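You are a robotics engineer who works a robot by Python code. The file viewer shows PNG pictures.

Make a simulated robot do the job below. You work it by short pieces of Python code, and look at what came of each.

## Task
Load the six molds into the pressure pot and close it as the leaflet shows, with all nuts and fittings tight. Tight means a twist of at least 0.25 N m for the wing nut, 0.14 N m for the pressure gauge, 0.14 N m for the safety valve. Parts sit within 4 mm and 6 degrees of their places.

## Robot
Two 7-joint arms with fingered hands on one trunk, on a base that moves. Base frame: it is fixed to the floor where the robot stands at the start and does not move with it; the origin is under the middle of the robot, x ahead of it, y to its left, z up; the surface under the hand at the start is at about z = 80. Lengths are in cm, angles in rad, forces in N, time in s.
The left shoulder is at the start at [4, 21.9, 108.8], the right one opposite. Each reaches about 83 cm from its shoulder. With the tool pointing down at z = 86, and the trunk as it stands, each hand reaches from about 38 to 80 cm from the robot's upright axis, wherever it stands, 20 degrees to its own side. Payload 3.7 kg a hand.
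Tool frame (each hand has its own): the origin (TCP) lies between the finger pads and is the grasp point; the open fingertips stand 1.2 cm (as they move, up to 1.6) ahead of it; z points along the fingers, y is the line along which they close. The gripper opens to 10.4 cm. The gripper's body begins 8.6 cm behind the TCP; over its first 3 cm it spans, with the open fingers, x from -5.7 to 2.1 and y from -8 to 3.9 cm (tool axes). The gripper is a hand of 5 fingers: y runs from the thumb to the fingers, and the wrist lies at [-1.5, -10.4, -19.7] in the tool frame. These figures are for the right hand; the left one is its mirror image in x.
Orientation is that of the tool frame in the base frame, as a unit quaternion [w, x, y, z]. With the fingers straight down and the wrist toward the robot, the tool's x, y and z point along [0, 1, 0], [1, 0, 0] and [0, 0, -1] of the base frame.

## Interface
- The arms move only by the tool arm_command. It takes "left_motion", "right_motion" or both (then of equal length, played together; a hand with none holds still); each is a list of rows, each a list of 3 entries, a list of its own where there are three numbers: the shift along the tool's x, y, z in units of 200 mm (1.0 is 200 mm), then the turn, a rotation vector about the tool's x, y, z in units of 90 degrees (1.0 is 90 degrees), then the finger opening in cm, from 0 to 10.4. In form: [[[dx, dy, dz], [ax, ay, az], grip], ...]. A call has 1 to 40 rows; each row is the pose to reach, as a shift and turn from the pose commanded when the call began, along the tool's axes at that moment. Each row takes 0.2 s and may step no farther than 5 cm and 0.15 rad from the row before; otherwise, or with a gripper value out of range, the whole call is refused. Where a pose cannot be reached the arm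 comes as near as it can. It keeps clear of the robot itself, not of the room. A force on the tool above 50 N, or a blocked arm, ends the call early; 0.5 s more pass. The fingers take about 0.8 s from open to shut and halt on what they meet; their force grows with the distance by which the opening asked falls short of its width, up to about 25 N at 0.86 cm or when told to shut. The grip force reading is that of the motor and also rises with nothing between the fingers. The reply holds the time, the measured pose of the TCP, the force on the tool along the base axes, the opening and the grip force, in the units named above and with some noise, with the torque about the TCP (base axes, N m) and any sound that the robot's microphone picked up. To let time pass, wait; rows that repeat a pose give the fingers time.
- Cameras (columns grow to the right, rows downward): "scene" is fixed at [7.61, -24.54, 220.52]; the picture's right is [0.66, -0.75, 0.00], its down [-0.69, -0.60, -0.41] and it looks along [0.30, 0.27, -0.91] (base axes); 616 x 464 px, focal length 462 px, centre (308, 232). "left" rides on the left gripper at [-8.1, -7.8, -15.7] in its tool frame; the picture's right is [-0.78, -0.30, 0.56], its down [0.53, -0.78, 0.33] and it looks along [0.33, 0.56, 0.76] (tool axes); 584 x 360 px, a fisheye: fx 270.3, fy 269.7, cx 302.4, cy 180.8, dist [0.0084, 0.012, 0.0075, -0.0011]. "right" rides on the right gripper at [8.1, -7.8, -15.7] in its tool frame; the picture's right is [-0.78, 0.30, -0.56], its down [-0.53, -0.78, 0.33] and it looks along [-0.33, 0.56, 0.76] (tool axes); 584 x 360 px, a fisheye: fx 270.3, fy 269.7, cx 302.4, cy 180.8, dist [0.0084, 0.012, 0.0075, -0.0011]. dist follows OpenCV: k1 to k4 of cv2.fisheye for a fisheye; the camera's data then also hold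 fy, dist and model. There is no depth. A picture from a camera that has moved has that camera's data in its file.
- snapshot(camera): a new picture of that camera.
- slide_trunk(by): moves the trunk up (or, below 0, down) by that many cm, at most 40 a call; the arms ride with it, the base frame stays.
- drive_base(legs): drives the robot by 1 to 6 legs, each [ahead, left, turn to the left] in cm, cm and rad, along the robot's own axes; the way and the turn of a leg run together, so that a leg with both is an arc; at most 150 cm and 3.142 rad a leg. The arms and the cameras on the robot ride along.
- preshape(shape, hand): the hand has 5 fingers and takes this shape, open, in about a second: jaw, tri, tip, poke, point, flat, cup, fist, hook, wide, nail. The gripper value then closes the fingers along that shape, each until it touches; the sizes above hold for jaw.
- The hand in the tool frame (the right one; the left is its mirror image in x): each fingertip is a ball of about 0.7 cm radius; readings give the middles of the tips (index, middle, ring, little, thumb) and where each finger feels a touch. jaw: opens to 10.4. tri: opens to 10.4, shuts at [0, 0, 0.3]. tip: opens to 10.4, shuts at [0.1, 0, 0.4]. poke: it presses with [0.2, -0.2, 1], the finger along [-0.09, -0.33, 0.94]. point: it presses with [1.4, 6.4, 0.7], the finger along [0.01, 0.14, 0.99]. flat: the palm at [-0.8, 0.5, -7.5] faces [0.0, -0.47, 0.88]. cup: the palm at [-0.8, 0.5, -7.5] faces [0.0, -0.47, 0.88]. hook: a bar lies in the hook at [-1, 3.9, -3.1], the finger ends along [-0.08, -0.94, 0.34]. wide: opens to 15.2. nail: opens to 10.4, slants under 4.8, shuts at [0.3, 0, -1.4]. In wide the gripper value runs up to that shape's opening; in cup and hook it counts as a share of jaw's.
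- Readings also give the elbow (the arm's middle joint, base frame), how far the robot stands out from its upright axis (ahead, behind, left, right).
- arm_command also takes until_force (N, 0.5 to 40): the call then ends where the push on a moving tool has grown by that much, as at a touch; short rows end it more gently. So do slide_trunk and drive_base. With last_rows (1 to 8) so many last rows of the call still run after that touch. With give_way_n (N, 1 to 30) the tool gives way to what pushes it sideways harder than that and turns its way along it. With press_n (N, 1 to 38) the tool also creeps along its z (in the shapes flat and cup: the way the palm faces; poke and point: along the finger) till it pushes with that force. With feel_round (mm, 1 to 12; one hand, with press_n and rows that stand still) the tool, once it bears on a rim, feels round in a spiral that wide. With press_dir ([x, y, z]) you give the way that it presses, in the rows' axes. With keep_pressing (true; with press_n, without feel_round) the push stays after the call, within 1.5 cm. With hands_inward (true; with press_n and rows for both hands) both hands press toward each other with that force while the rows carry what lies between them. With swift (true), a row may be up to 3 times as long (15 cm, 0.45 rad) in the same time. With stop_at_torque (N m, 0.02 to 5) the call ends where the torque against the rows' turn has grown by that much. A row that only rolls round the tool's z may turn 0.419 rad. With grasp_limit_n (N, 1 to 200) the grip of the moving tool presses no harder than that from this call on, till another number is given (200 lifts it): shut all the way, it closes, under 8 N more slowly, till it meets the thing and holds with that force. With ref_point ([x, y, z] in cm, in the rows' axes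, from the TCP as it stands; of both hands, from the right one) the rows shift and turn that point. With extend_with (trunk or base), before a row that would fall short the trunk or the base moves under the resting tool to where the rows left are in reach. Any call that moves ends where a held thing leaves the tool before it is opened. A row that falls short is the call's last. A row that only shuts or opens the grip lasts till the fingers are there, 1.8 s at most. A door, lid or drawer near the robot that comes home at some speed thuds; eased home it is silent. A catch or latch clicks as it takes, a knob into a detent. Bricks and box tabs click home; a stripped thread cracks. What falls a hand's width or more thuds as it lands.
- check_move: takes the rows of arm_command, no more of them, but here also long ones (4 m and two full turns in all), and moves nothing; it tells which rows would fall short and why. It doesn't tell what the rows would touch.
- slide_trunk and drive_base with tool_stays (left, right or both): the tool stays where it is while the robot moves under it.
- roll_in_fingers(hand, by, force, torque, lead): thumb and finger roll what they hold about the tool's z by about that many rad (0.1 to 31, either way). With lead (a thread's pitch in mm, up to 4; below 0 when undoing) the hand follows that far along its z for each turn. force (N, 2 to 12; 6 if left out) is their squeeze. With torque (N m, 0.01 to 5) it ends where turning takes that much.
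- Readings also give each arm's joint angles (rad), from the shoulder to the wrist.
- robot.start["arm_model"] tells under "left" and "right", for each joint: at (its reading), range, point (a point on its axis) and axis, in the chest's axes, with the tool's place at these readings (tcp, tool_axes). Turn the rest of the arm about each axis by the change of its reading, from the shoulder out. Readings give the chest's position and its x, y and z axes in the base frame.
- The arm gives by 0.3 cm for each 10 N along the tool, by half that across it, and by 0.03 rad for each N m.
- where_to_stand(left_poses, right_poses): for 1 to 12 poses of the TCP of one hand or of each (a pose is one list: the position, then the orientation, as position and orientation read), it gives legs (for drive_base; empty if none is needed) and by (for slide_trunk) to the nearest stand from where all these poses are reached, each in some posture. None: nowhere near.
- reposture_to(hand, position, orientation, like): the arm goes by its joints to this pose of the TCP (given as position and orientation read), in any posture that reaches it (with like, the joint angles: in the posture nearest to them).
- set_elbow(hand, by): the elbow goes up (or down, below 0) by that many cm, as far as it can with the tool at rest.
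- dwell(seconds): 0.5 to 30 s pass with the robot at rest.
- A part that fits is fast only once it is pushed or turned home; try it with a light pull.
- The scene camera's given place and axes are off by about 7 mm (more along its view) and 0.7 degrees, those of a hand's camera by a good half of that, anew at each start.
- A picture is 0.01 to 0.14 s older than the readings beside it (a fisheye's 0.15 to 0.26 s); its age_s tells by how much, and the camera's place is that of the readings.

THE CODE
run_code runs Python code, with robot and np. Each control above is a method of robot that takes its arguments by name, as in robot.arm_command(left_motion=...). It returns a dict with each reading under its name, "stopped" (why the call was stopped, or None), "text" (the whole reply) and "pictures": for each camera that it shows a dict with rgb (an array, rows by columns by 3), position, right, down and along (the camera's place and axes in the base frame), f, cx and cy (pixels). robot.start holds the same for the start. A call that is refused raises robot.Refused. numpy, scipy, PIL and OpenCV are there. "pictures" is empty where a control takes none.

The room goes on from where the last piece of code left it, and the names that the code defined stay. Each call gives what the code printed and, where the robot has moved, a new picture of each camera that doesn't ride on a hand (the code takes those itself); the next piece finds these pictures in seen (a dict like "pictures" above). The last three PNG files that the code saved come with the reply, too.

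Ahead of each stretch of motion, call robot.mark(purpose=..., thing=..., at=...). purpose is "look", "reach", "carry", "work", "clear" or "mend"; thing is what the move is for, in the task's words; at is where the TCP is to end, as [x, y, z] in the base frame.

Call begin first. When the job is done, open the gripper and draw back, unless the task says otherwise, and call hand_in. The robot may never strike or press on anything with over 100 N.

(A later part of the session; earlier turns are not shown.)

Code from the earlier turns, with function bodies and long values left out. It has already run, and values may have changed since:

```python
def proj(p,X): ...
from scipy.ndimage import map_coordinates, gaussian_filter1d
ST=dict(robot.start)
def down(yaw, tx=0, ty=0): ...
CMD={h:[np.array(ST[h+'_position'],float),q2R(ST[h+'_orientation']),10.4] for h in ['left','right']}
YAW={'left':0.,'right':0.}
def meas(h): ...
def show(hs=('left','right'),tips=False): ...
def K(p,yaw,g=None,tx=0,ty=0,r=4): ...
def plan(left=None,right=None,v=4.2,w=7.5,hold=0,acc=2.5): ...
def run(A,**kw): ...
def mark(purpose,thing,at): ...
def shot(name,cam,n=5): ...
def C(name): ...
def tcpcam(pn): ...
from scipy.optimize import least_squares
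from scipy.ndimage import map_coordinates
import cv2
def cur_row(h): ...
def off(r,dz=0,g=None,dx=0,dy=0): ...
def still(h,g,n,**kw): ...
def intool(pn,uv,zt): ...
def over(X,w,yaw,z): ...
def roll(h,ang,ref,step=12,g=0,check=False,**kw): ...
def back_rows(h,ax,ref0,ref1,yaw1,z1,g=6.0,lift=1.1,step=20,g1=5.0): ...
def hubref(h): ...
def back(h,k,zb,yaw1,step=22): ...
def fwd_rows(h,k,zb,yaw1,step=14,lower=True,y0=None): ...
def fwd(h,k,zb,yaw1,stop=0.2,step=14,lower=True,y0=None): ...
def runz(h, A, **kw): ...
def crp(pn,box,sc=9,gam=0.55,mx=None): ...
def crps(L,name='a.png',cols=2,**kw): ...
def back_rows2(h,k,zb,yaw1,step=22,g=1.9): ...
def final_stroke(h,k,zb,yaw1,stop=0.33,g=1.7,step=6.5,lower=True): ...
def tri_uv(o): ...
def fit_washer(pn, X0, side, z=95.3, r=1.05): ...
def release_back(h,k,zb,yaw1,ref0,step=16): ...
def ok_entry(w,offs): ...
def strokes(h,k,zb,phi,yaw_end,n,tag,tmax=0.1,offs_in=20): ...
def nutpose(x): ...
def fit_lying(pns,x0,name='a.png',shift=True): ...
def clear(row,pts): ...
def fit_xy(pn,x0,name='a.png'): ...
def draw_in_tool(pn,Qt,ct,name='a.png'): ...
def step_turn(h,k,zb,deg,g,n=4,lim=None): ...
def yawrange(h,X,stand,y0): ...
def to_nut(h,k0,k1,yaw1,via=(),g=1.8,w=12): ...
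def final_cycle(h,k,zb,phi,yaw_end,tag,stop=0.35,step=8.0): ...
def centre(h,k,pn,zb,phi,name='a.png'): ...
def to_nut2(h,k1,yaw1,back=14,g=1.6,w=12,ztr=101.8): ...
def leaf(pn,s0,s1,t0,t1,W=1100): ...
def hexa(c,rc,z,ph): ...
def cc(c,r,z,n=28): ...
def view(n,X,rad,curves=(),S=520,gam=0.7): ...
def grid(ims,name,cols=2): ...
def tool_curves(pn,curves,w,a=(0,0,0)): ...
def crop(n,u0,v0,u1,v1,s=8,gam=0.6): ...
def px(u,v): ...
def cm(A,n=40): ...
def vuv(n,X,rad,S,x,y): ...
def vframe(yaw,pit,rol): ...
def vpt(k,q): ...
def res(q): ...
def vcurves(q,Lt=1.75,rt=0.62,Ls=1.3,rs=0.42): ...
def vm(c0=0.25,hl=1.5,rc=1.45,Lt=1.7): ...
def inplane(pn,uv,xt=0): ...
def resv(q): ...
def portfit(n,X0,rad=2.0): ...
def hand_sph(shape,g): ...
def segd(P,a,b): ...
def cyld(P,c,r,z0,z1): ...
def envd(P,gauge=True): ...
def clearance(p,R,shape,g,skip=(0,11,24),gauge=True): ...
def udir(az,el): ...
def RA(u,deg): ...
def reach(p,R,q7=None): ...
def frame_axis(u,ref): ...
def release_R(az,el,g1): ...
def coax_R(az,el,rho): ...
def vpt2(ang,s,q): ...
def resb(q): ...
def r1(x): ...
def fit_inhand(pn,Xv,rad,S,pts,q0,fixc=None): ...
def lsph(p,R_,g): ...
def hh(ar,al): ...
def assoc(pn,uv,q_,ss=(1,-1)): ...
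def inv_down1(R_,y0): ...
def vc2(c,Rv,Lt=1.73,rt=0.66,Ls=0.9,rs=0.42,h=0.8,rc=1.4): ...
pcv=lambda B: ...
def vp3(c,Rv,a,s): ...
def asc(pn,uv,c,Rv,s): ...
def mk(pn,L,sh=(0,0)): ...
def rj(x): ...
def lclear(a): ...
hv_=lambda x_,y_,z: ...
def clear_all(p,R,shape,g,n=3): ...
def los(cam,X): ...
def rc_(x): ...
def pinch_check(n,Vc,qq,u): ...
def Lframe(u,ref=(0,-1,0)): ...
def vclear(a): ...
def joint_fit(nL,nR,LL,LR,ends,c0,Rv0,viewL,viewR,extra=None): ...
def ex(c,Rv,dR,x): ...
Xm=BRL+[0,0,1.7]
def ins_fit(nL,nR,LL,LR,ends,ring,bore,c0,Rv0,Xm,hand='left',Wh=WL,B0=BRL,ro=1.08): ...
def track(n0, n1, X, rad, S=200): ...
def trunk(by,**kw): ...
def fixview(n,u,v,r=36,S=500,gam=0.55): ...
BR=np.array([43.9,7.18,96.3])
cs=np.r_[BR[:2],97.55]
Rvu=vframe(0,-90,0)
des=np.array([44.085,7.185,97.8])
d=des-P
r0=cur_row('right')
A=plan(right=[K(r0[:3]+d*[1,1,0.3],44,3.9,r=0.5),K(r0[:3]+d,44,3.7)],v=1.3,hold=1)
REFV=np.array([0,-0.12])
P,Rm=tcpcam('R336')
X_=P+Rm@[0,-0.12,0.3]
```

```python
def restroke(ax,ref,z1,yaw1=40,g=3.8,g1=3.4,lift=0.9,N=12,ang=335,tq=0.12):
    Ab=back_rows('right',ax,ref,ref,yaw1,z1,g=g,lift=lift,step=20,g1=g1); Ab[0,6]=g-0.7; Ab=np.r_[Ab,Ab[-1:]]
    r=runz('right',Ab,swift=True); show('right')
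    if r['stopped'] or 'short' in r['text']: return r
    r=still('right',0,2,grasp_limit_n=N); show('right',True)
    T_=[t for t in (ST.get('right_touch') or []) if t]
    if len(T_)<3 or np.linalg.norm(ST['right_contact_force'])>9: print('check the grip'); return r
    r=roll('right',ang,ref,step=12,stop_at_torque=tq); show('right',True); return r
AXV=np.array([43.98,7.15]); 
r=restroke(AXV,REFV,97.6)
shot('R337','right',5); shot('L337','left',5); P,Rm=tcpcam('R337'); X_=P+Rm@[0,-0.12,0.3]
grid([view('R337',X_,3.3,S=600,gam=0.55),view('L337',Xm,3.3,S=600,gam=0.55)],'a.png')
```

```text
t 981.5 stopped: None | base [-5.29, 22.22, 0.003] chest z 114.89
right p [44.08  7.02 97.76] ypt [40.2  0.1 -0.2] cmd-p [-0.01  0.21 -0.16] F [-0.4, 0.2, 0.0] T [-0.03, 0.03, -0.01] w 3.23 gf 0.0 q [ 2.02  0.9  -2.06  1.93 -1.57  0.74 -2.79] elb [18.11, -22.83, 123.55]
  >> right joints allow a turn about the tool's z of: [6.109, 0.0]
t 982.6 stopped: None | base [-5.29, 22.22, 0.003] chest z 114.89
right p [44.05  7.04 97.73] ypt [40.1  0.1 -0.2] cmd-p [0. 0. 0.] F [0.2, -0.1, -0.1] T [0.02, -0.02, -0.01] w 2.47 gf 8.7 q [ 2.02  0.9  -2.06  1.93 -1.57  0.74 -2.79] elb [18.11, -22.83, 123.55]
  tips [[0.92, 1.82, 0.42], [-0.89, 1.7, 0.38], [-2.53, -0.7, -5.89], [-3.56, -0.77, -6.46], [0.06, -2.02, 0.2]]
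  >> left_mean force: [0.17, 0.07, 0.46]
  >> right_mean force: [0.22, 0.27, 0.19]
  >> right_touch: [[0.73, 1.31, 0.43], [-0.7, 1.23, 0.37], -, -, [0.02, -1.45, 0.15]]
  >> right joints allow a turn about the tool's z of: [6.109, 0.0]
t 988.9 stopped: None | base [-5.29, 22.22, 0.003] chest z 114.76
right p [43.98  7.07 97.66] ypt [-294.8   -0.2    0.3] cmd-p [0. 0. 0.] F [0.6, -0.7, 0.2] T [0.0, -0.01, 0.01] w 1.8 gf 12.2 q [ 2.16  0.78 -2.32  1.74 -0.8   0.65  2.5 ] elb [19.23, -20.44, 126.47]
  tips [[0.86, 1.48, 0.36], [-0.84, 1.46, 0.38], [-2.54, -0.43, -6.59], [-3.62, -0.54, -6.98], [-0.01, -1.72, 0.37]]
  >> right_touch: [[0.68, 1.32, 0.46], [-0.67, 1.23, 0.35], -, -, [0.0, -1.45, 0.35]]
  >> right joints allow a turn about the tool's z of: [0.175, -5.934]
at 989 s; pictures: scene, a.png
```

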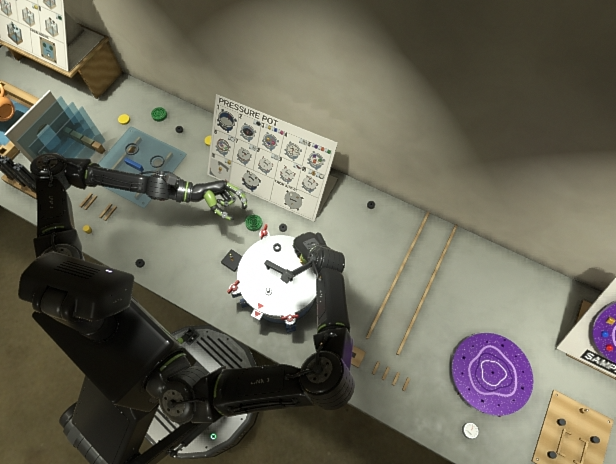

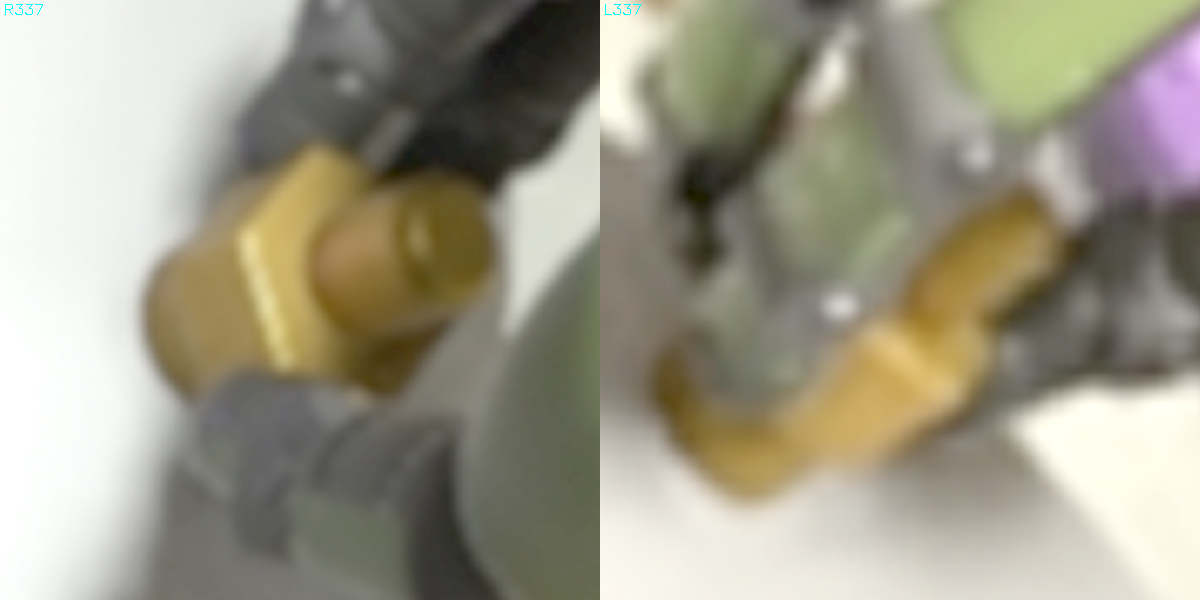

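```python
AXV=np.array([43.98,7.15]); REFV=np.array([0,-0.05])
r=restroke(AXV,REFV,97.45,N=11,tq=0.08)
shot('R338','right',5); shot('L338','left',5); P,Rm=tcpcam('R338'); X_=P+Rm@[0,-0.12,0.3]
grid([view('R338',X_,3.3,S=600,gam=0.55),view('L338',Xm,3.3,S=600,gam=0.55)],'a.png')
```

```text
t 993.8 stopped: None | base [-5.29, 22.23, 0.003] chest z 114.8
right p [43.92  7.27 97.39] ypt [39.9  0.  -0.5] cmd-p [ 0.1  -0.09  0.06] F [-0.9, -0.5, -0.3] T [-0.01, -0.02, -0.01] w 3.59 gf 0.0 q [ 2.05  0.88 -2.11  1.93 -1.58  0.71 -2.76] elb [18.35, -22.46, 123.77]
  >> right joints allow a turn about the tool's z of: [5.934, 0.0]
t 995.5 stopped: None | base [-5.29, 22.23, 0.003] chest z 114.8
right p [43.94  7.27 97.35] ypt [39.9  0.2 -0.5] cmd-p [0. 0. 0.] F [0.2, 1.4, 1.3] T [-0.01, 0.02, 0.01] w 2.41 gf 8.6 q [ 2.05  0.88 -2.11  1.93 -1.58  0.71 -2.76] elb [18.2, -22.56, 124.14]
  tips [[0.72, 1.63, 0.3], [-0.86, 1.67, 0.31], [-2.48, -0.7, -6.19], [-3.61, -0.7, -6.71], [0.02, -2.15, 0.25]]
  >> left_mean force: [0.04, -0.15, 0.07]
  >> right_mean force: [0.14, 0.28, 0.06]
  >> right_touch: [[0.63, 1.07, 0.29], [-0.58, 1.21, 0.31], -, -, [0.01, -1.61, 0.36]]
  >> right joints allow a turn about the tool's z of: [5.934, 0.0]
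t 1001.8 stopped: stopped in row 28 (right hand): the torque grew by the amount asked; the commanded pose is now the measured one | base [-5.28, 22.23, 0.003] chest z 114.72
right p [43.99  7.34 97.33] ypt [-273.    -0.    -0.1] cmd-p [0. 0. 0.] F [1.9, 0.0, -0.4] T [0.0, 0.01, 0.08] w 1.67 gf 11.5 q [ 2.04  0.74 -2.2   1.56 -0.61  0.92  2.  ] elb [21.39, -19.21, 124.65]
  tips [[0.95, 1.45, 0.41], [-0.86, 1.17, 0.34], [-2.53, -0.4, -6.6], [-3.67, -0.55, -6.99], [-0.42, -1.75, 0.21]]
  >> right_touch: [[0.77, 1.07, 0.43], [-0.74, 0.85, 0.3], -, -, [-0.25, -1.66, 0.16]]
  >> right joints allow a turn about the tool's z of: [0.524, -5.585]
  >> stopped in row 28 (right hand): the torque grew by the amount asked; the commanded pose is now the measured one
at 1002 s; pictures: scene, a.png
```

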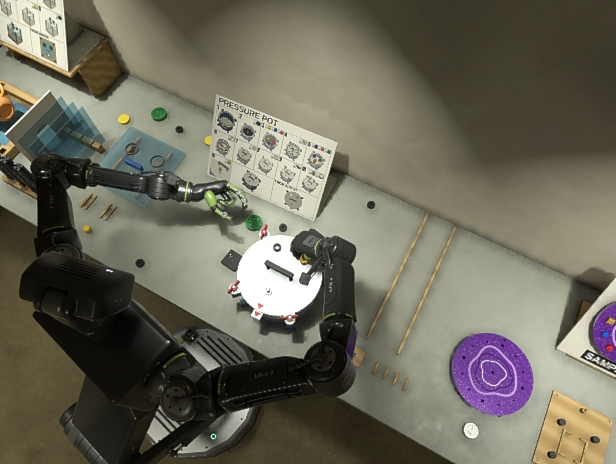

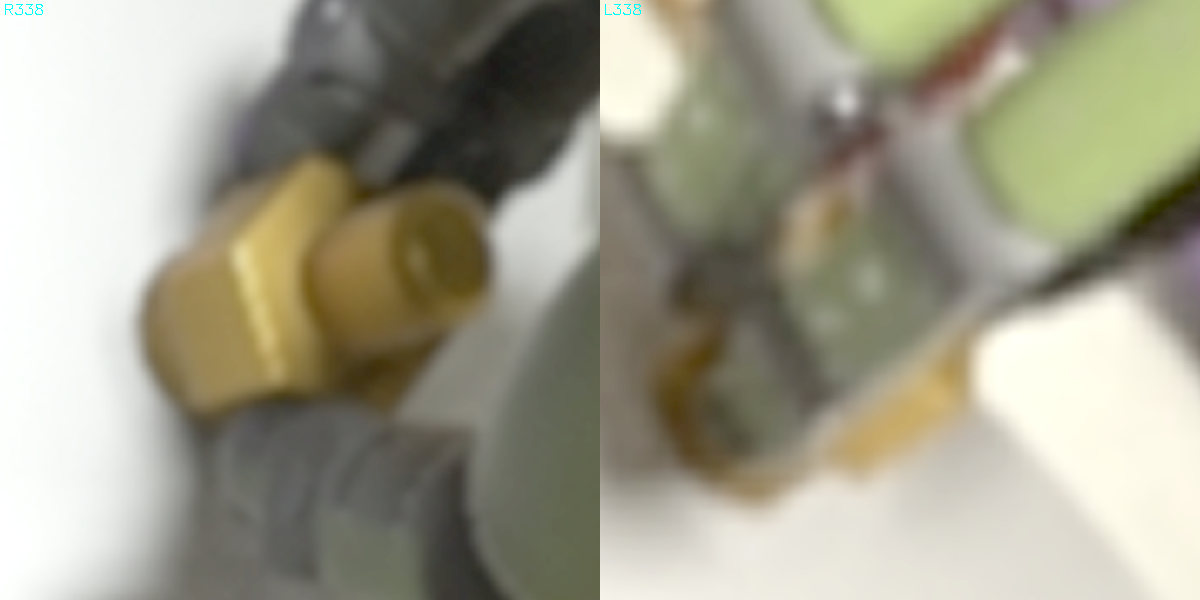

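```python
def tq_axis(h,ref):
    F=np.array(ST[h+'_contact_force']); T_=np.array(ST[h+'_wrist_torque']); r_=-(meas(h)[1]@np.r_[ref,0])[:2]/100
    return round(T_[2]+r_[0]*F[1]-r_[1]*F[0],3)
Ab=back_rows('right',AXV,REFV,REFV,-215,97.45,g=3.5,lift=0.1,step=15,g1=3.4); Ab[0,6]=3.0
r=runz('right',np.r_[Ab,Ab[-1:]],swift=True); show('right')
r=still('right',0,3,grasp_limit_n=25); show('right',True)
shot('R339','right',4)
r=roll('right',20,REFV,step=3,stop_at_torque=0.21); show('right',True); print(tq_axis('right',REFV))
shot('R340','right',4); P,Rm=tcpcam('R340'); X_=P+Rm@[0,-0.12,0.3]; uvR=proj(C('R340'),X_)
grid([fixview('R339',*uvR,44,600),fixview('R340',*uvR,44,600)],'a.png')
```

```text
t 1004.7 stopped: None | base [-5.29, 22.22, 0.003] chest z 114.89
right p [43.94  7.21 97.6 ] ypt [-215.3    0.2    0.2] cmd-p [-0.   -0.03 -0.15] F [0.1, 0.6, -0.2] T [-0.01, 0.02, -0.02] w 3.45 gf 0.0 q [ 1.84  0.44 -2.04  1.08 -0.6   1.67  1.14] elb [27.24, -10.81, 121.97]
  >> right joints allow a turn about the tool's z of: [1.571, -4.538]
t 1006.2 stopped: None | base [-5.29, 22.23, 0.003] chest z 114.89
right p [44.01  7.22 97.46] ypt [-215.4    0.2    0.2] cmd-p [0. 0. 0.] F [0.0, 0.3, -0.2] T [-0.03, 0.03, -0.09] w 2.0 gf 21.3 q [ 1.84  0.44 -2.04  1.08 -0.6   1.66  1.14] elb [27.24, -10.81, 121.97]
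  tips [[1.05, 1.75, 0.42], [-0.97, 1.57, 0.32], [-2.52, -0.75, -6.14], [-3.64, -0.72, -6.65], [0.02, -1.86, 0.27]]
  >> left_mean force: [0.12, 0.1, 0.05]
  >> right_mean force: [-0.29, 0.37, 0.05]
  >> right_touch: [[0.8, 1.28, 0.48], [-0.52, 1.21, 0.29], -, -, [-0.02, -1.39, 0.29]]
  >> right joints allow a turn about the tool's z of: [1.571, -4.538]
t 1009.5 stopped: stopped in row 9 (right hand): the torque grew by the amount asked; the commanded pose is now the measured one | base [-5.29, 22.23, 0.003] chest z 114.89
right p [44.04  7.18 97.45] ypt [-234.3    0.     0.4] cmd-p [0. 0. 0.] F [1.2, 0.9, -1.0] T [0.03, 0.03, 0.25] w 1.74 gf 25.2 q [ 1.87  0.55 -2.05  1.2  -0.56  1.46  1.41] elb [25.69, -14.26, 122.43]
  tips [[0.93, 1.59, 0.43], [-0.97, 1.57, 0.32], [-2.46, -0.41, -6.53], [-3.57, -0.65, -7.1], [-0.1, -1.93, 0.26]]
  >> right_touch: [[0.79, 1.22, 0.41], [-0.66, 1.25, 0.4], -, -, [-0.01, -1.43, 0.25]]
  >> right joints allow a turn about the tool's z of: [1.222, -4.887]
  >> stopped in row 9 (right hand): the torque grew by the amount asked; the commanded pose is now the measured one
0.249
at 1010 s; pictures: scene, a.png
```

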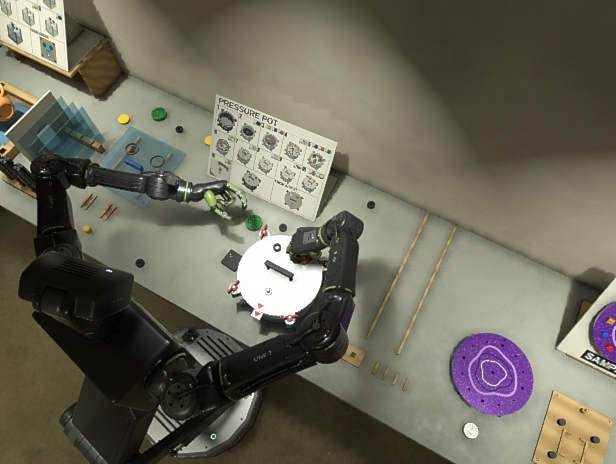

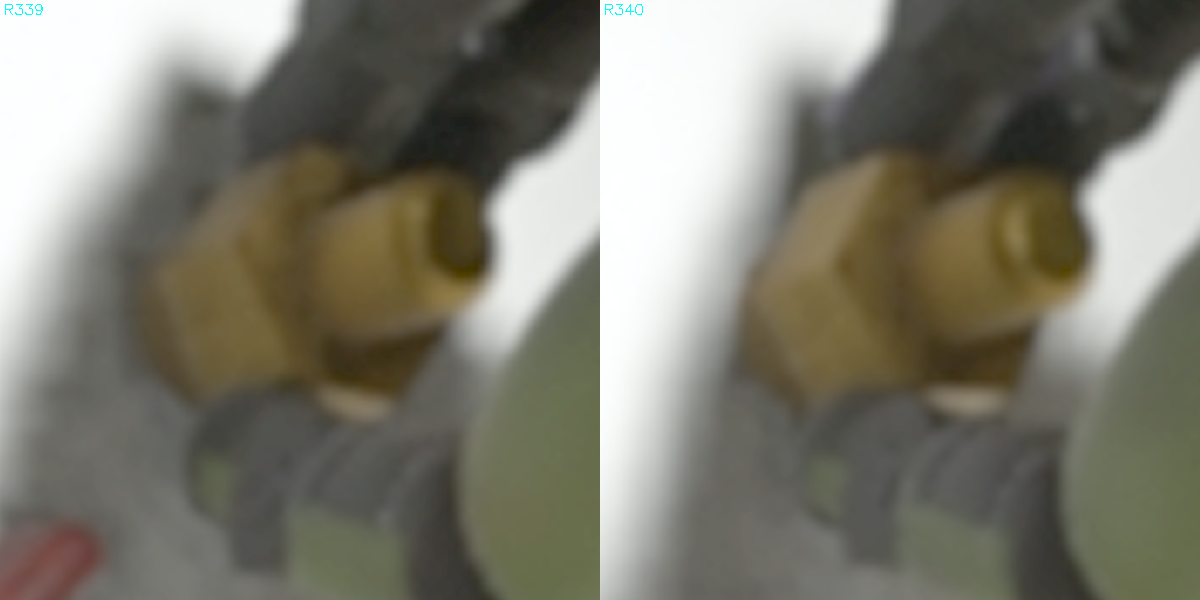

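```python
GA=np.array([34.17,-13.4,84.75]); WG=np.array([0,-0.15])
r0=cur_row('right'); hv=over(GA,WG,25,87.6)
mark('reach','pressure gauge',[hv[0],hv[1],84.05])
A1=np.array([off(r0,0,2.8),off(r0,0.05,3.7),off(r0,0.8,3.8),off(r0,2.3,3.8)]); A1[:,3]+=[3,4,4,4]
sv=dict(CMD); y_=YAW['right']; CMD['right']=[A1[-1][:3].copy(),down(*A1[-1][3:6]),3.8]
A2=plan(right=[K(r0[:3]+[-0.3,-0.5,6],-215,4.2,r=2),K((38,-12,103.5),-60,6,r=5),K(hv+[0,-0.5,8],20,6.2,r=3),K(hv,25,6.2)],v=3.2,w=12,hold=2,acc=1.5)['right']; CMD['right']=sv['right']
A={'right':np.r_[A1,A2]}; t=cm(A); cl=[clear_all(a[:3],down(*a[3:6]),'tri',a[6],1)[0] for a in A['right']]; print(len(A['right']),t[:100],cl, clear_all(over(GA,WG,25,84.05),down(25),'tri',6,4))
assert 'every row' in t and min(cl[3:])[0]>1.3
r=run(A,swift=True); show('right',True)
shot('R341','right',6); shot('L341','left',6)
gcv=lambda c,zt:[cc(c,2.2,zt,36),cc(c,2.2,zt-2.05,36)]
grid([view('R341',GA-[0,0,1],5,S=600),view('R341',GA-[0,0,1],5,gcv(GA,84.75),S=600),view('L341',Xm,3.3,S=600,gam=0.55),view('L341',Xm,3.3,vc2(np.r_[BR[:2],97.1],Rvu)+pcv(BR),S=600,gam=0.55)],'a.png')
```

```text
31 every row is in reach
right fingertips at the last pose, as now bent (base frame): [[35.2, -11.7, 87 [(0.8, 'FR', 11), (0.4, 'FR', 11), (0.6, 'FR', 11), (1.6, 'FR', 11), (2.4, 'FR', 11), (3.6, 'handle', 0), (3.3, 'handle', 0), (3.3, 'handle', 24), (3.7, 'handle', 24), (4.9, 'handle', 24), (5.5, 'FR', 11), (6.1, 'FR', 11), (6.8, 'FR', 11), (7.3, 'lid', 11), (7.4, 'lid', 11), (7.6, 'lid', 11), (7.9, 'lid', 11), (8.5, 'lid', 11), (9.3, 'NR', 11), (8.9, 'NR', 11), (8.5, 'NR', 11), (8.6, 'NR', 11), (9.0, 'NR', 11), (9.8, 'NR', 12), (9.3, 'lid', 0), (8.4, 'lid', 1), (5.8, 'gauge', 0), (3.1, 'gauge', 11), (2.2, 'gauge', 11), (2.2, 'gauge', 11), (2.2, 'gauge', 11)] [(0.6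, 'gauge', 11), (1.8, 'block', 11), (2.8, 'bench', 0), (6.5, 'NR', 22)]
t 1017.4 stopped: None | base [-5.29, 22.22, 0.003] chest z 115.23
right p [ 34.07 -13.22  87.76] ypt [24.7 -0.   0.2] cmd-p [ 0.24 -0.12 -0.16] F [0.8, -0.2, 0.0] T [0.0, 0.0, 0.0] w 6.11 gf 0.1 q [ 1.7   1.62 -1.97  2.1  -1.79  0.7  -3.02] elb [-0.83, -31.09, 114.43]
  tips [[0.85, 3.73, 0.37], [-0.92, 3.72, 0.44], [-2.52, -0.67, -5.47], [-3.61, -0.84, -6.18], [-0.01, -3.79, 0.25]]
  >> left_mean force: [0.07, -0.01, -0.16]
  >> right_mean force: [0.25, -0.05, 0.01]
  >> right joints allow a turn about the tool's z of: [6.109, 0.0]
at 1017 s; pictures: scene, a.png
```

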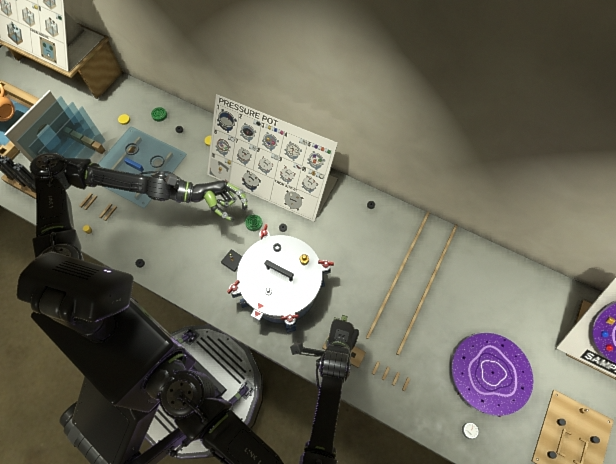

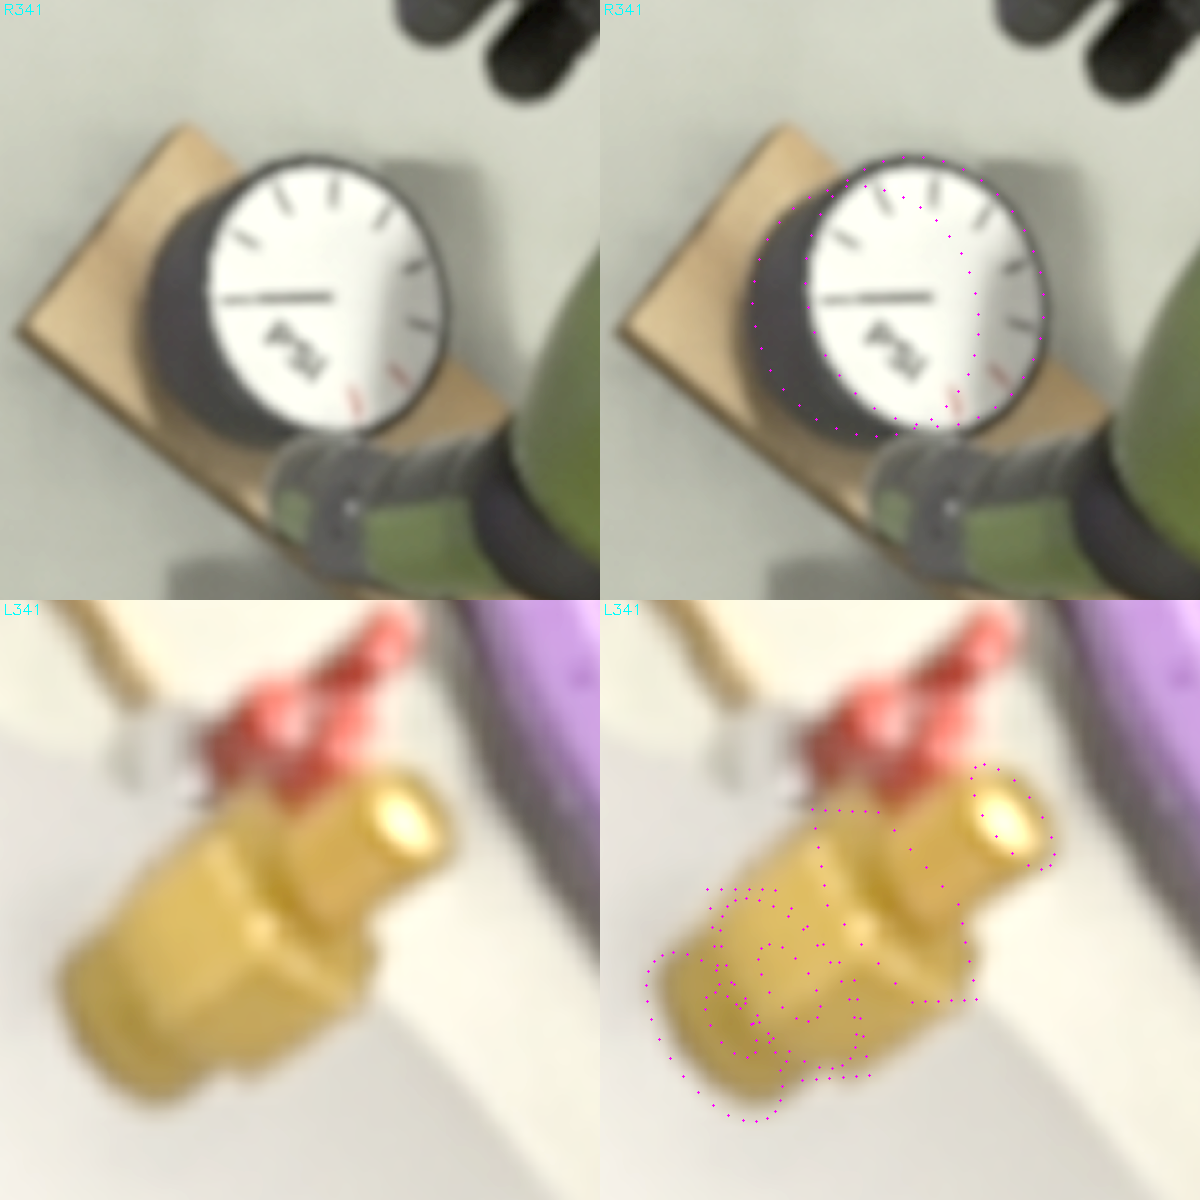

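```python
P,Rm=tcpcam('R341'); des=over(GA+[-0.02,-0.02,0],WG,25,84.0); d=des-P; r0=cur_row('right'); print(d)
A=plan(right=[K(r0[:3]+d*[1,1,0.3],24,6.0,r=0.5),K(r0[:3]+d,24,5.8)],v=1.3,hold=1)
r=run(A); show('right')
shot('R342','right',5); P,Rm=tcpcam('R342'); X_=P+Rm@np.r_[WG,0]; print(P)
gcv=lambda c,zt:[cc(c,2.27,zt,36),cc(c,2.27,zt-2.2,36)]
grid([view('R342',X_,4.5,S=600),view('R342',X_,4.5,gcv(X_,84.75),S=600)],'a.png')
```

```text
[ 0.16 -0.36 -3.65]
t 1019.6 stopped: None | base [-5.29, 22.22, 0.003] chest z 115.23
right p [ 34.44 -13.39  84.09] ypt [23.7 -0.   0.2] cmd-p [ 0.03 -0.31 -0.14] F [-0.4, -0.3, 0.1] T [0.01, -0.03, 0.0] w 5.82 gf 0.1 q [ 1.62  1.57 -2.02  2.05 -1.88  0.57 -2.96] elb [0.88, -31.16, 114.48]
  >> right joints allow a turn about the tool's z of: [6.109, 0.0]
[ 34.47 -13.41  84.03]
at 1020 s; pictures: scene, a.png
```

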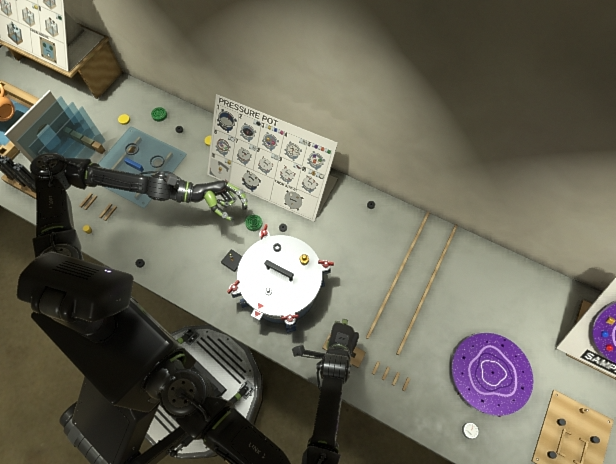

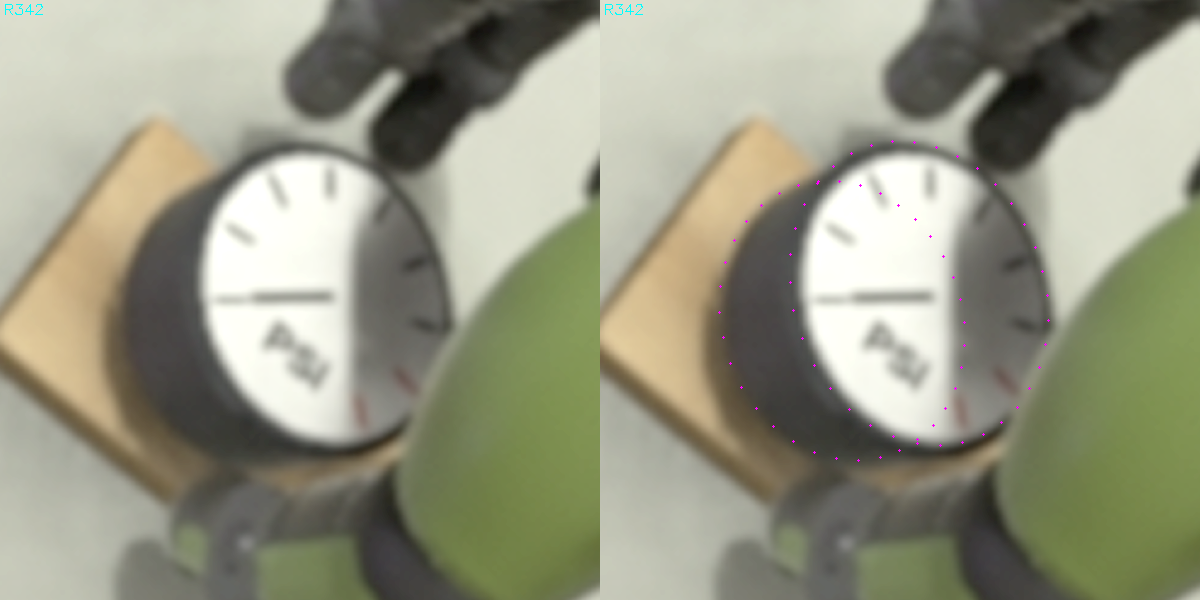

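```python
r=still('right',0,3,grasp_limit_n=7.5); show('right',True)
T_=[t for t in (ST.get('right_touch') or []) if t]
if len(T_)==3:
    mark('carry','pressure gauge',[42,16.1,99.3])
    r0=cur_row('right'); A=np.array([off(r0,z) for z in (0.1,0.4,0.9,1.7,2.7,3.5,3.9,3.9,3.9)])
    r=run({'right':A},grasp_limit_n=11); show('right',True)
shot('R343','right',5); P,Rm=tcpcam('R343'); X_=P+Rm@np.r_[WG,0]; shot('S343','scene',3)
grid([view('R343',X_,6,S=600),view('R343',X_,6,gcv(X_,P[2]+0.72),S=600)],'a.png')
```

```text
t 1021.5 stopped: None | base [-5.29, 22.22, 0.003] chest z 115.23
right p [ 34.43 -13.38  84.08] ypt [23.7 -0.   0.2] cmd-p [0. 0. 0.] F [-0.3, 0.4, 1.5] T [-0.01, -0.01, 0.0] w 4.0 gf 7.2 q [ 1.62  1.57 -2.02  2.05 -1.88  0.57 -2.96] elb [0.88, -31.16, 114.48]
  tips [[0.88, 2.65, 0.38], [-0.94, 2.6, 0.38], [-2.53, -0.64, -6.35], [-3.58, -0.69, -6.85], [-0.01, -3.0, 0.35]]
  >> left_mean force: [0.03, 0.12, 0.14]
  >> right_mean force: [-0.28, 0.04, 0.04]
  >> right_touch: [[0.67, 2.14, 0.41], [-0.75, 2.01, 0.42], -, -, [0.01, -2.45, 0.24]]
  >> right joints allow a turn about the tool's z of: [6.109, 0.0]
t 1023.4 stopped: None | base [-5.29, 22.22, 0.003] chest z 115.23
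right p [ 34.28 -13.44  88.02] ypt [23.7 -0.   0.2] cmd-p [ 0.15  0.06 -0.04] F [0.4, 0.3, -1.1] T [0.0, 0.0, -0.01] w 4.0 gf 11.4 q [ 1.67  1.62 -1.93  2.1  -1.78  0.7  -3.01] elb [-0.94, -30.99, 114.68]
  tips [[0.88, 2.65, 0.38], [-0.94, 2.6, 0.38], [-2.47, -0.32, -6.69], [-3.74, -0.56, -7.04], [-0.01, -3.0, 0.35]]
  >> left_mean force: [0.44, 0.09, 0.56]
  >> right_mean force: [-0.14, 0.33, -0.38]
  >> right_touch: [[0.63, 2.13, 0.44], [-0.69, 2.2, 0.42], -, -, [-0.01, -2.49, 0.32]]
  >> right joints allow a turn about the tool's z of: [6.109, 0.0]
at 1023 s; pictures: scene, a.png
```

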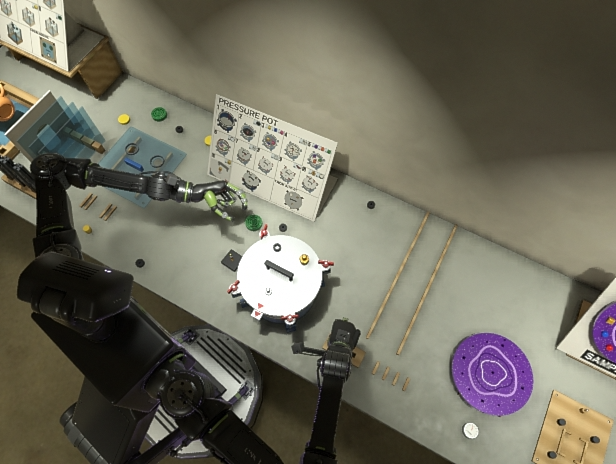

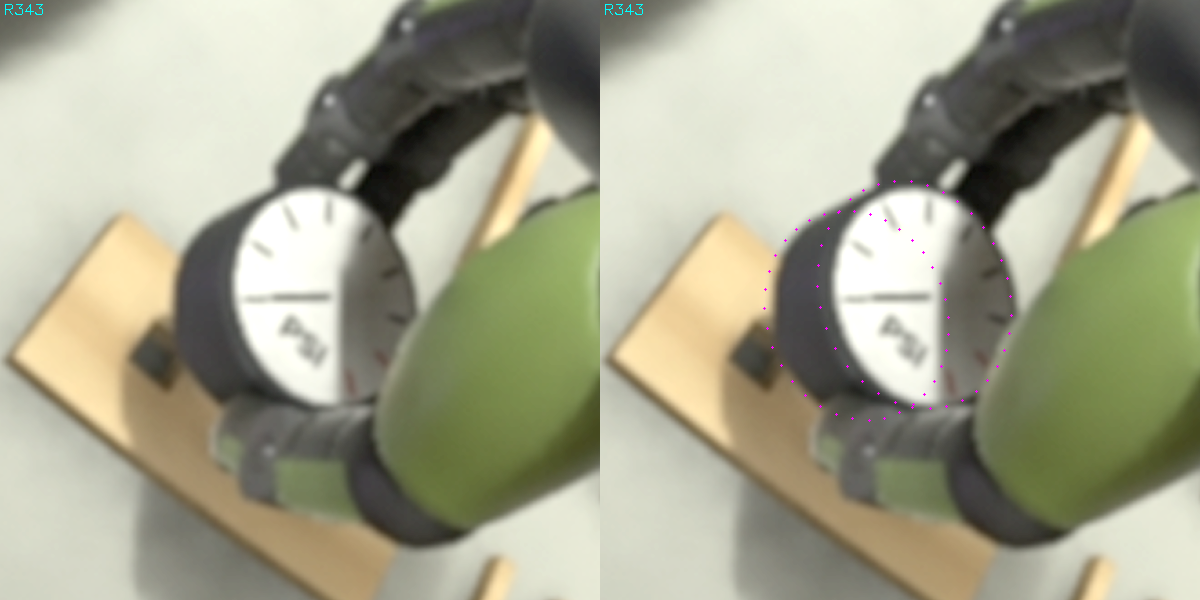

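```python
WG=np.array([-0.05,-0.12]); BK=np.array([41.85,16.05,96.3])
for yw in (58,52,46,40):
    hv=over(BK,WG,yw,101.0)
    A=plan(right=[K((34.8,-13,104.8),20,0,r=7),K((hv[0],hv[1],104.8),yw,0,r=2.5),K(hv,yw,0)],v=3.8,hold=2); t=cm(A)
    A2={'right':np.r_[A['right'],[np.r_[hv[:2],99,yw,0,0,0]]]}
    if 'every row' in cm(A2): break
def gclear(a):
    P_=a[:3]+np.array([[0,0,-3.5],[0,0,-0.5]]); return round(float(min((d-[0.6,2.6]).min() for k,d in envd(P_,False).items() if k not in('bench','block'))),1)
print(yw,len(A['right']),t[:60],[gclear(a) for a in A['right']],[hh(a,cur_row('left')) for a in A['right']])
assert 'every row' in t
r=run(A); show('right',True)
shot('R344','right',6); shot('L344','left',6); P,Rm=tcpcam('R344'); X_=P+Rm@np.r_[WG,0]; print(P)
Xg=BK+[0,0,2.3]
kcv=lambda B:[cc(B,1.2,96.3),cc(B,0.65,96.3,14),cc(B,1.2,95.15)]
gm=gcv(X_,P[2]+0.72)+[cc(X_,0.55,P[2]-3.8,12)]+kcv(BK)
grid([view('R344',Xg,4.2,S=660,gam=0.55),view('L344',Xg,4.2,S=660,gam=0.55),view('R344',Xg,4.2,gm,S=660,gam=0.55),view('L344',Xg,4.2,gm,S=660,gam=0.55)],'a.png')
```

```text
58 18 every row is in reach
right fingertips at the last pose, as  [9.0, 8.7, 8.4, 8.5, 8.9, 8.6, 7.4, 5.7, 5.0, 2.6, 1.5, 2.6, 3.8, 4.1, 2.4, 1.7, 1.7, 1.7] [38.5, 38.5, 38.7, 38.8, 38.3, 36.4, 32.9, 29.2, 25.6, 22.0, 18.4, 14.9, 11.5, 8.4, 7.6, 7.5, 7.5, 7.5]
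t 1027.7 stopped: None | base [-5.29, 22.23, 0.003] chest z 115.33
right p [ 41.89  16.01 100.86] ypt [57.8 -0.1 -0.2] cmd-p [-0.02  0.17  0.14] F [-0.2, -0.2, -0.8] T [0.01, 0.0, -0.04] w 4.01 gf 10.7 q [ 1.72  0.75 -1.59  1.88 -1.53  0.98 -2.99] elb [23.15, -19.18, 119.1]
  tips [[0.88, 2.65, 0.38], [-0.94, 2.6, 0.38], [-2.47, -0.32, -6.69], [-3.74, -0.56, -7.04], [-0.01, -3.0, 0.35]]
  >> left_mean force: [-0.11, -0.02, 0.32]
  >> right_mean force: [-0.13, 0.04, -0.61]
  >> right_touch: [[0.74, 2.04, 0.47], [-0.73, 2.17, 0.4], -, -, [-0.04, -2.51, 0.26]]
  >> right joints allow a turn about the tool's z of: [6.283, 0.0]
[ 41.8   16.15 100.88]
at 1028 s; pictures: scene, a.png
```

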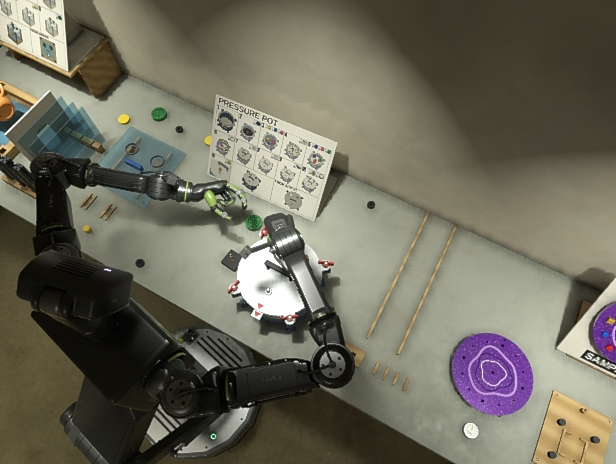

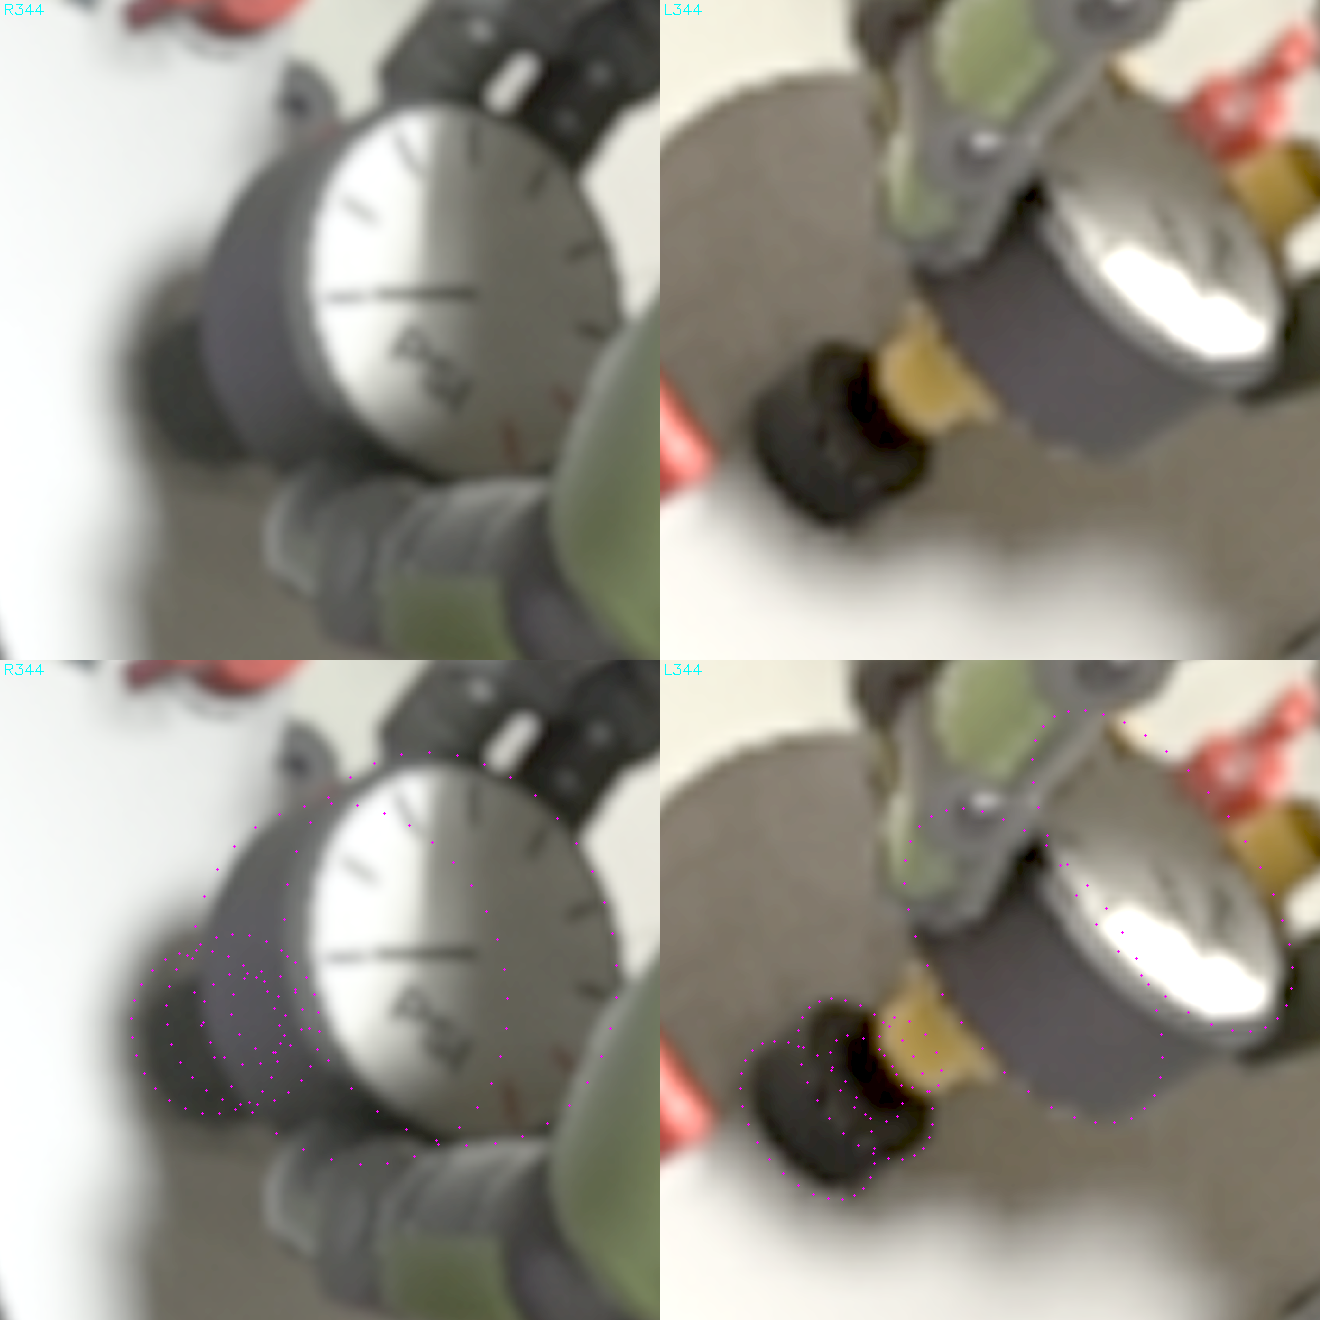

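```python
def viewg(n,X,rad,curves=(),S=660,gam=0.4,top=80):
    p=C(n); u,v=proj(p,X); r=rad/np.linalg.norm(X-p['position'])*p['f']; a=np.linspace(-r,r,S); gu,gv=np.meshgrid(u+a,v+a)
    im=cv2.remap(p['rgb'],gu.astype(np.float32),gv.astype(np.float32),cv2.INTER_CUBIC).astype(float); im=(255*np.clip(im/np.percentile(im,top),0,1)**gam).astype(np.uint8).copy()
    for M in curves:
        for q_ in np.atleast_2d(proj(p,M)): cv2.circle(im,(int(round((q_[0]-u+r)/(2*r)*(S-1))),int(round((q_[1]-v+r)/(2*r)*(S-1)))),2,(255,0,255),-1)
    return im
Xk=BK+[0,0,0.3]
gm=[cc(X_,0.57,P[2]-3.8,16),cc(X_,0.57,P[2]-2.7,16)]+kcv(BK)
grid([viewg('R344',BK-[0,0,0.5],2.2,gam=0.8,top=60),viewg('L344',Xk,2.2,gam=0.6),viewg('R344',BK-[0,0,0.5],2.2,kcv(BK)+gcv(X_,P[2]+0.72)[1:],gam=0.8,top=60),viewg('L344',Xk,2.2,gm,gam=0.6)],'a.png')
```

```text
at 1028 s; pictures: a.png
```

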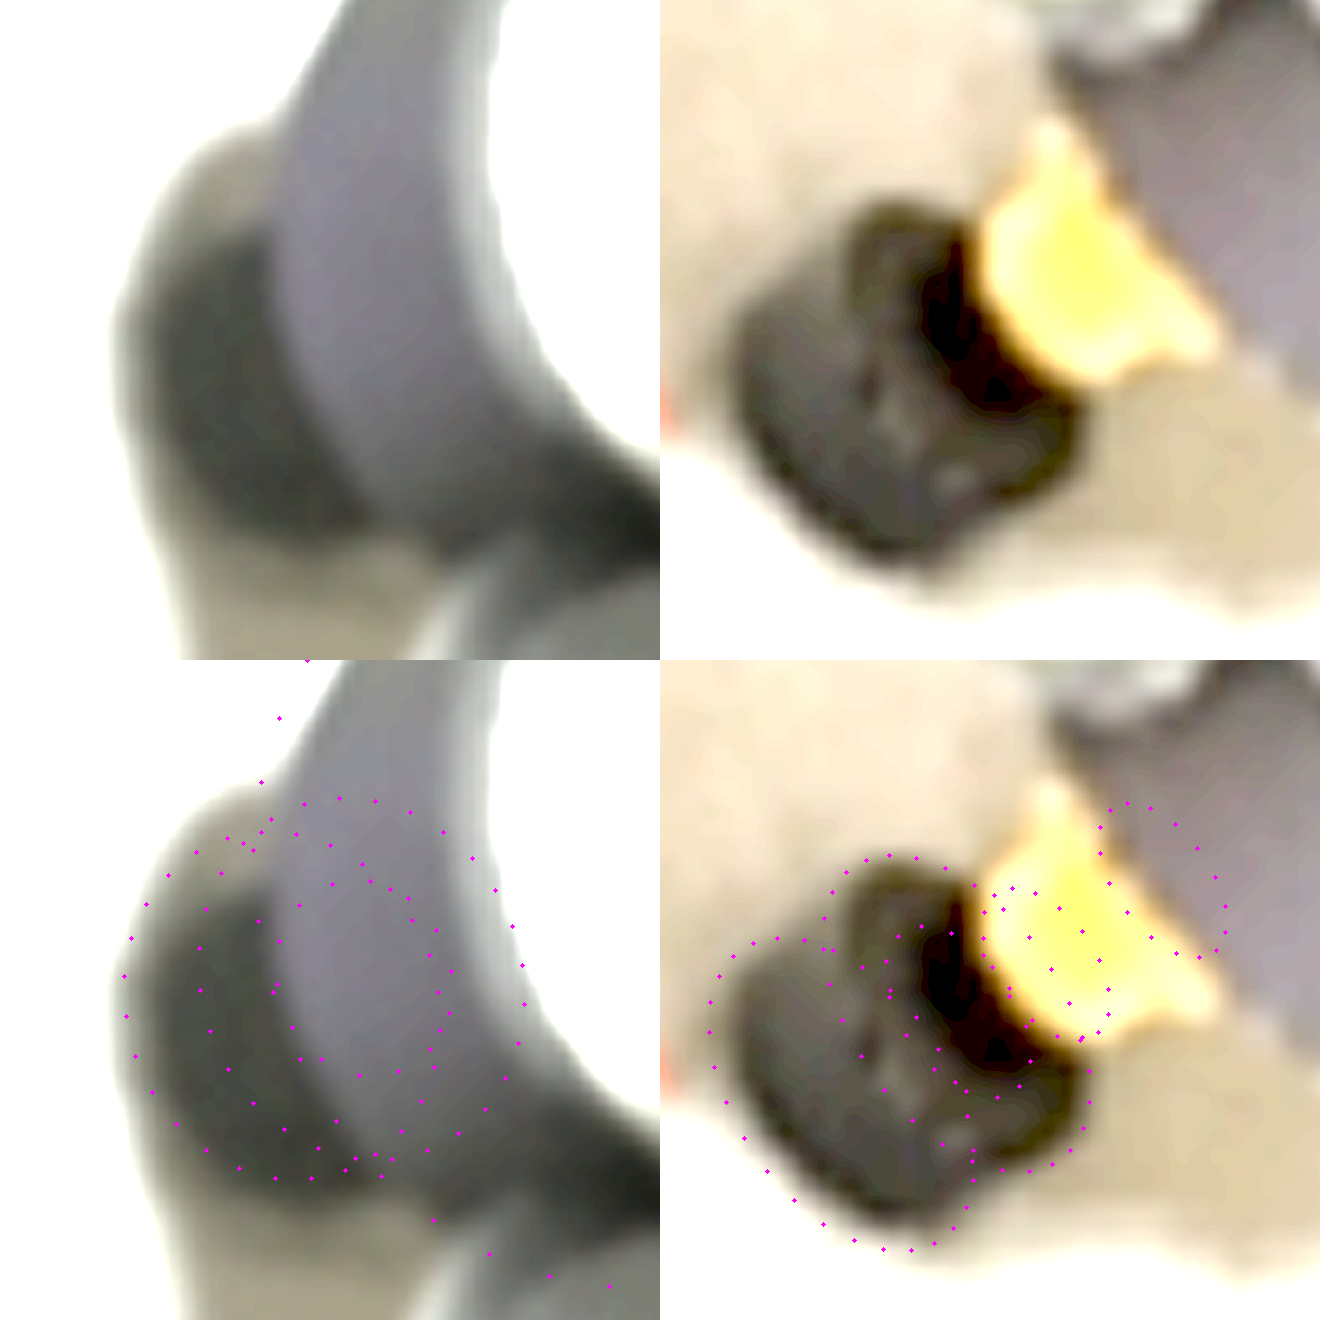

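```python
def sil_res(n,uvs,curves):
    H_=np.concatenate([proj(C(n),c) for c in curves]).astype(np.float32); hull=cv2.convexHull(H_*50); return np.array([-cv2.pointPolygonTest(hull,(float(u*50),float(v*50)),True)/50 for u,v in uvs])
# port size from earlier, unhidden views
def dark_outline(n,X,r0=0.6,r1=2.0,N=36):
    p=C(n); c=proj(p,X); s=p['f']/np.linalg.norm(X-p['position']); L=p['rgb'].astype(float).mean(2); o=[]
    for a in np.linspace(0,2*np.pi,N,endpoint=False):
        t=np.linspace(r0,r1,80)*s; U=c[0]+t*np.cos(a); V=c[1]+t*np.sin(a); g=np.gradient(gaussian_filter1d(map_coordinates(L,[V,U],order=3),1.5)); i=g.argmax(); o.append((U[i],V[i]))
    return np.array(o)
for n in ('R301','R334','R303'):
    uvs=dark_outline(n,BK-[0,0,0.55],0.9)
    so=least_squares(lambda x:sil_res(n,uvs,[cc(x,x[2],96.3,90),cc(x,x[2],95.15,90)]),[*BK[:2],1.15],diff_step=[1e-3,2e-3,2e-2],loss='soft_l1',f_scale=0.3); print(n,so.x.round(2),np.abs(so.fun).mean().round(2))
rk=so.x[2]
uvs=[vuv('R344',BK-[0,0,0.5],2.2,660,*v) for v in [(262,230),(225,245),(175,285),(150,345),(156,420),(188,487),(240,532),(300,549),(360,538)]]
so=least_squares(lambda x:sil_res('R344',uvs,[cc(x,rk,96.3,90),cc(x,rk,95.15,90)]),BK[:2],diff_step=[1e-3,2e-3]); BKR=np.r_[so.x,96.3]; print('port',BKR,so.fun.round(1))
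# gauge: dial centre and lower rim
dial=intool('R344',vuv('R344',Xg,4.2,660,476,293),-0.75); print('dial centre in tool',dial, 'in block:',intool('R342',vuv('R342',tcpcam('R342')[0]+tcpcam('R342')[1]@np.r_[0,-0.15,0],4.5,600,334,296),-0.72))
low=[vuv('R344',BK-[0,0,0.5],2.2,660,*v) for v in [(290,140),(273,215),(273,290),(293,380),(330,455),(385,527)]]
P,Rm=tcpcam('R344')
for zb in (1.3,1.45):
    so=least_squares(lambda x:[np.linalg.norm(intool('R344',uv,zb)[:2]-x)-2.25 for uv in low],[0,-0.1]); print(zb,so.x.round(2),so.fun.round(2))
print('axis',P+Rm@np.r_[dial[:2],3.7],P+Rm@np.r_[-0.05,-0.17,3.7])
```

```text
R301 [41.97 16.    1.15] 0.15
R334 [42.12 16.07  1.15] 0.12
R303 [42.15 15.91  1.16] 0.27
port [41.97 15.75 96.3 ] [-0.7 -0.5  0.   0.3  0.1  0.1 -0.1 -0.3 -0.7]
dial centre in tool [-0.25 -0.13 -0.75] in block: [-0.14 -0.18 -0.72]
1.3 [-0.15 -0.33] [-0.03  0.01  0.02  0.02 -0.   -0.03]
1.45 [-0.21 -0.27] [-0.03  0.01  0.02  0.02 -0.   -0.03]
axis [41.95 15.91 97.18] [41.76 15.98 97.18]
at 1028 s; pictures: none, as the robot has not moved
```

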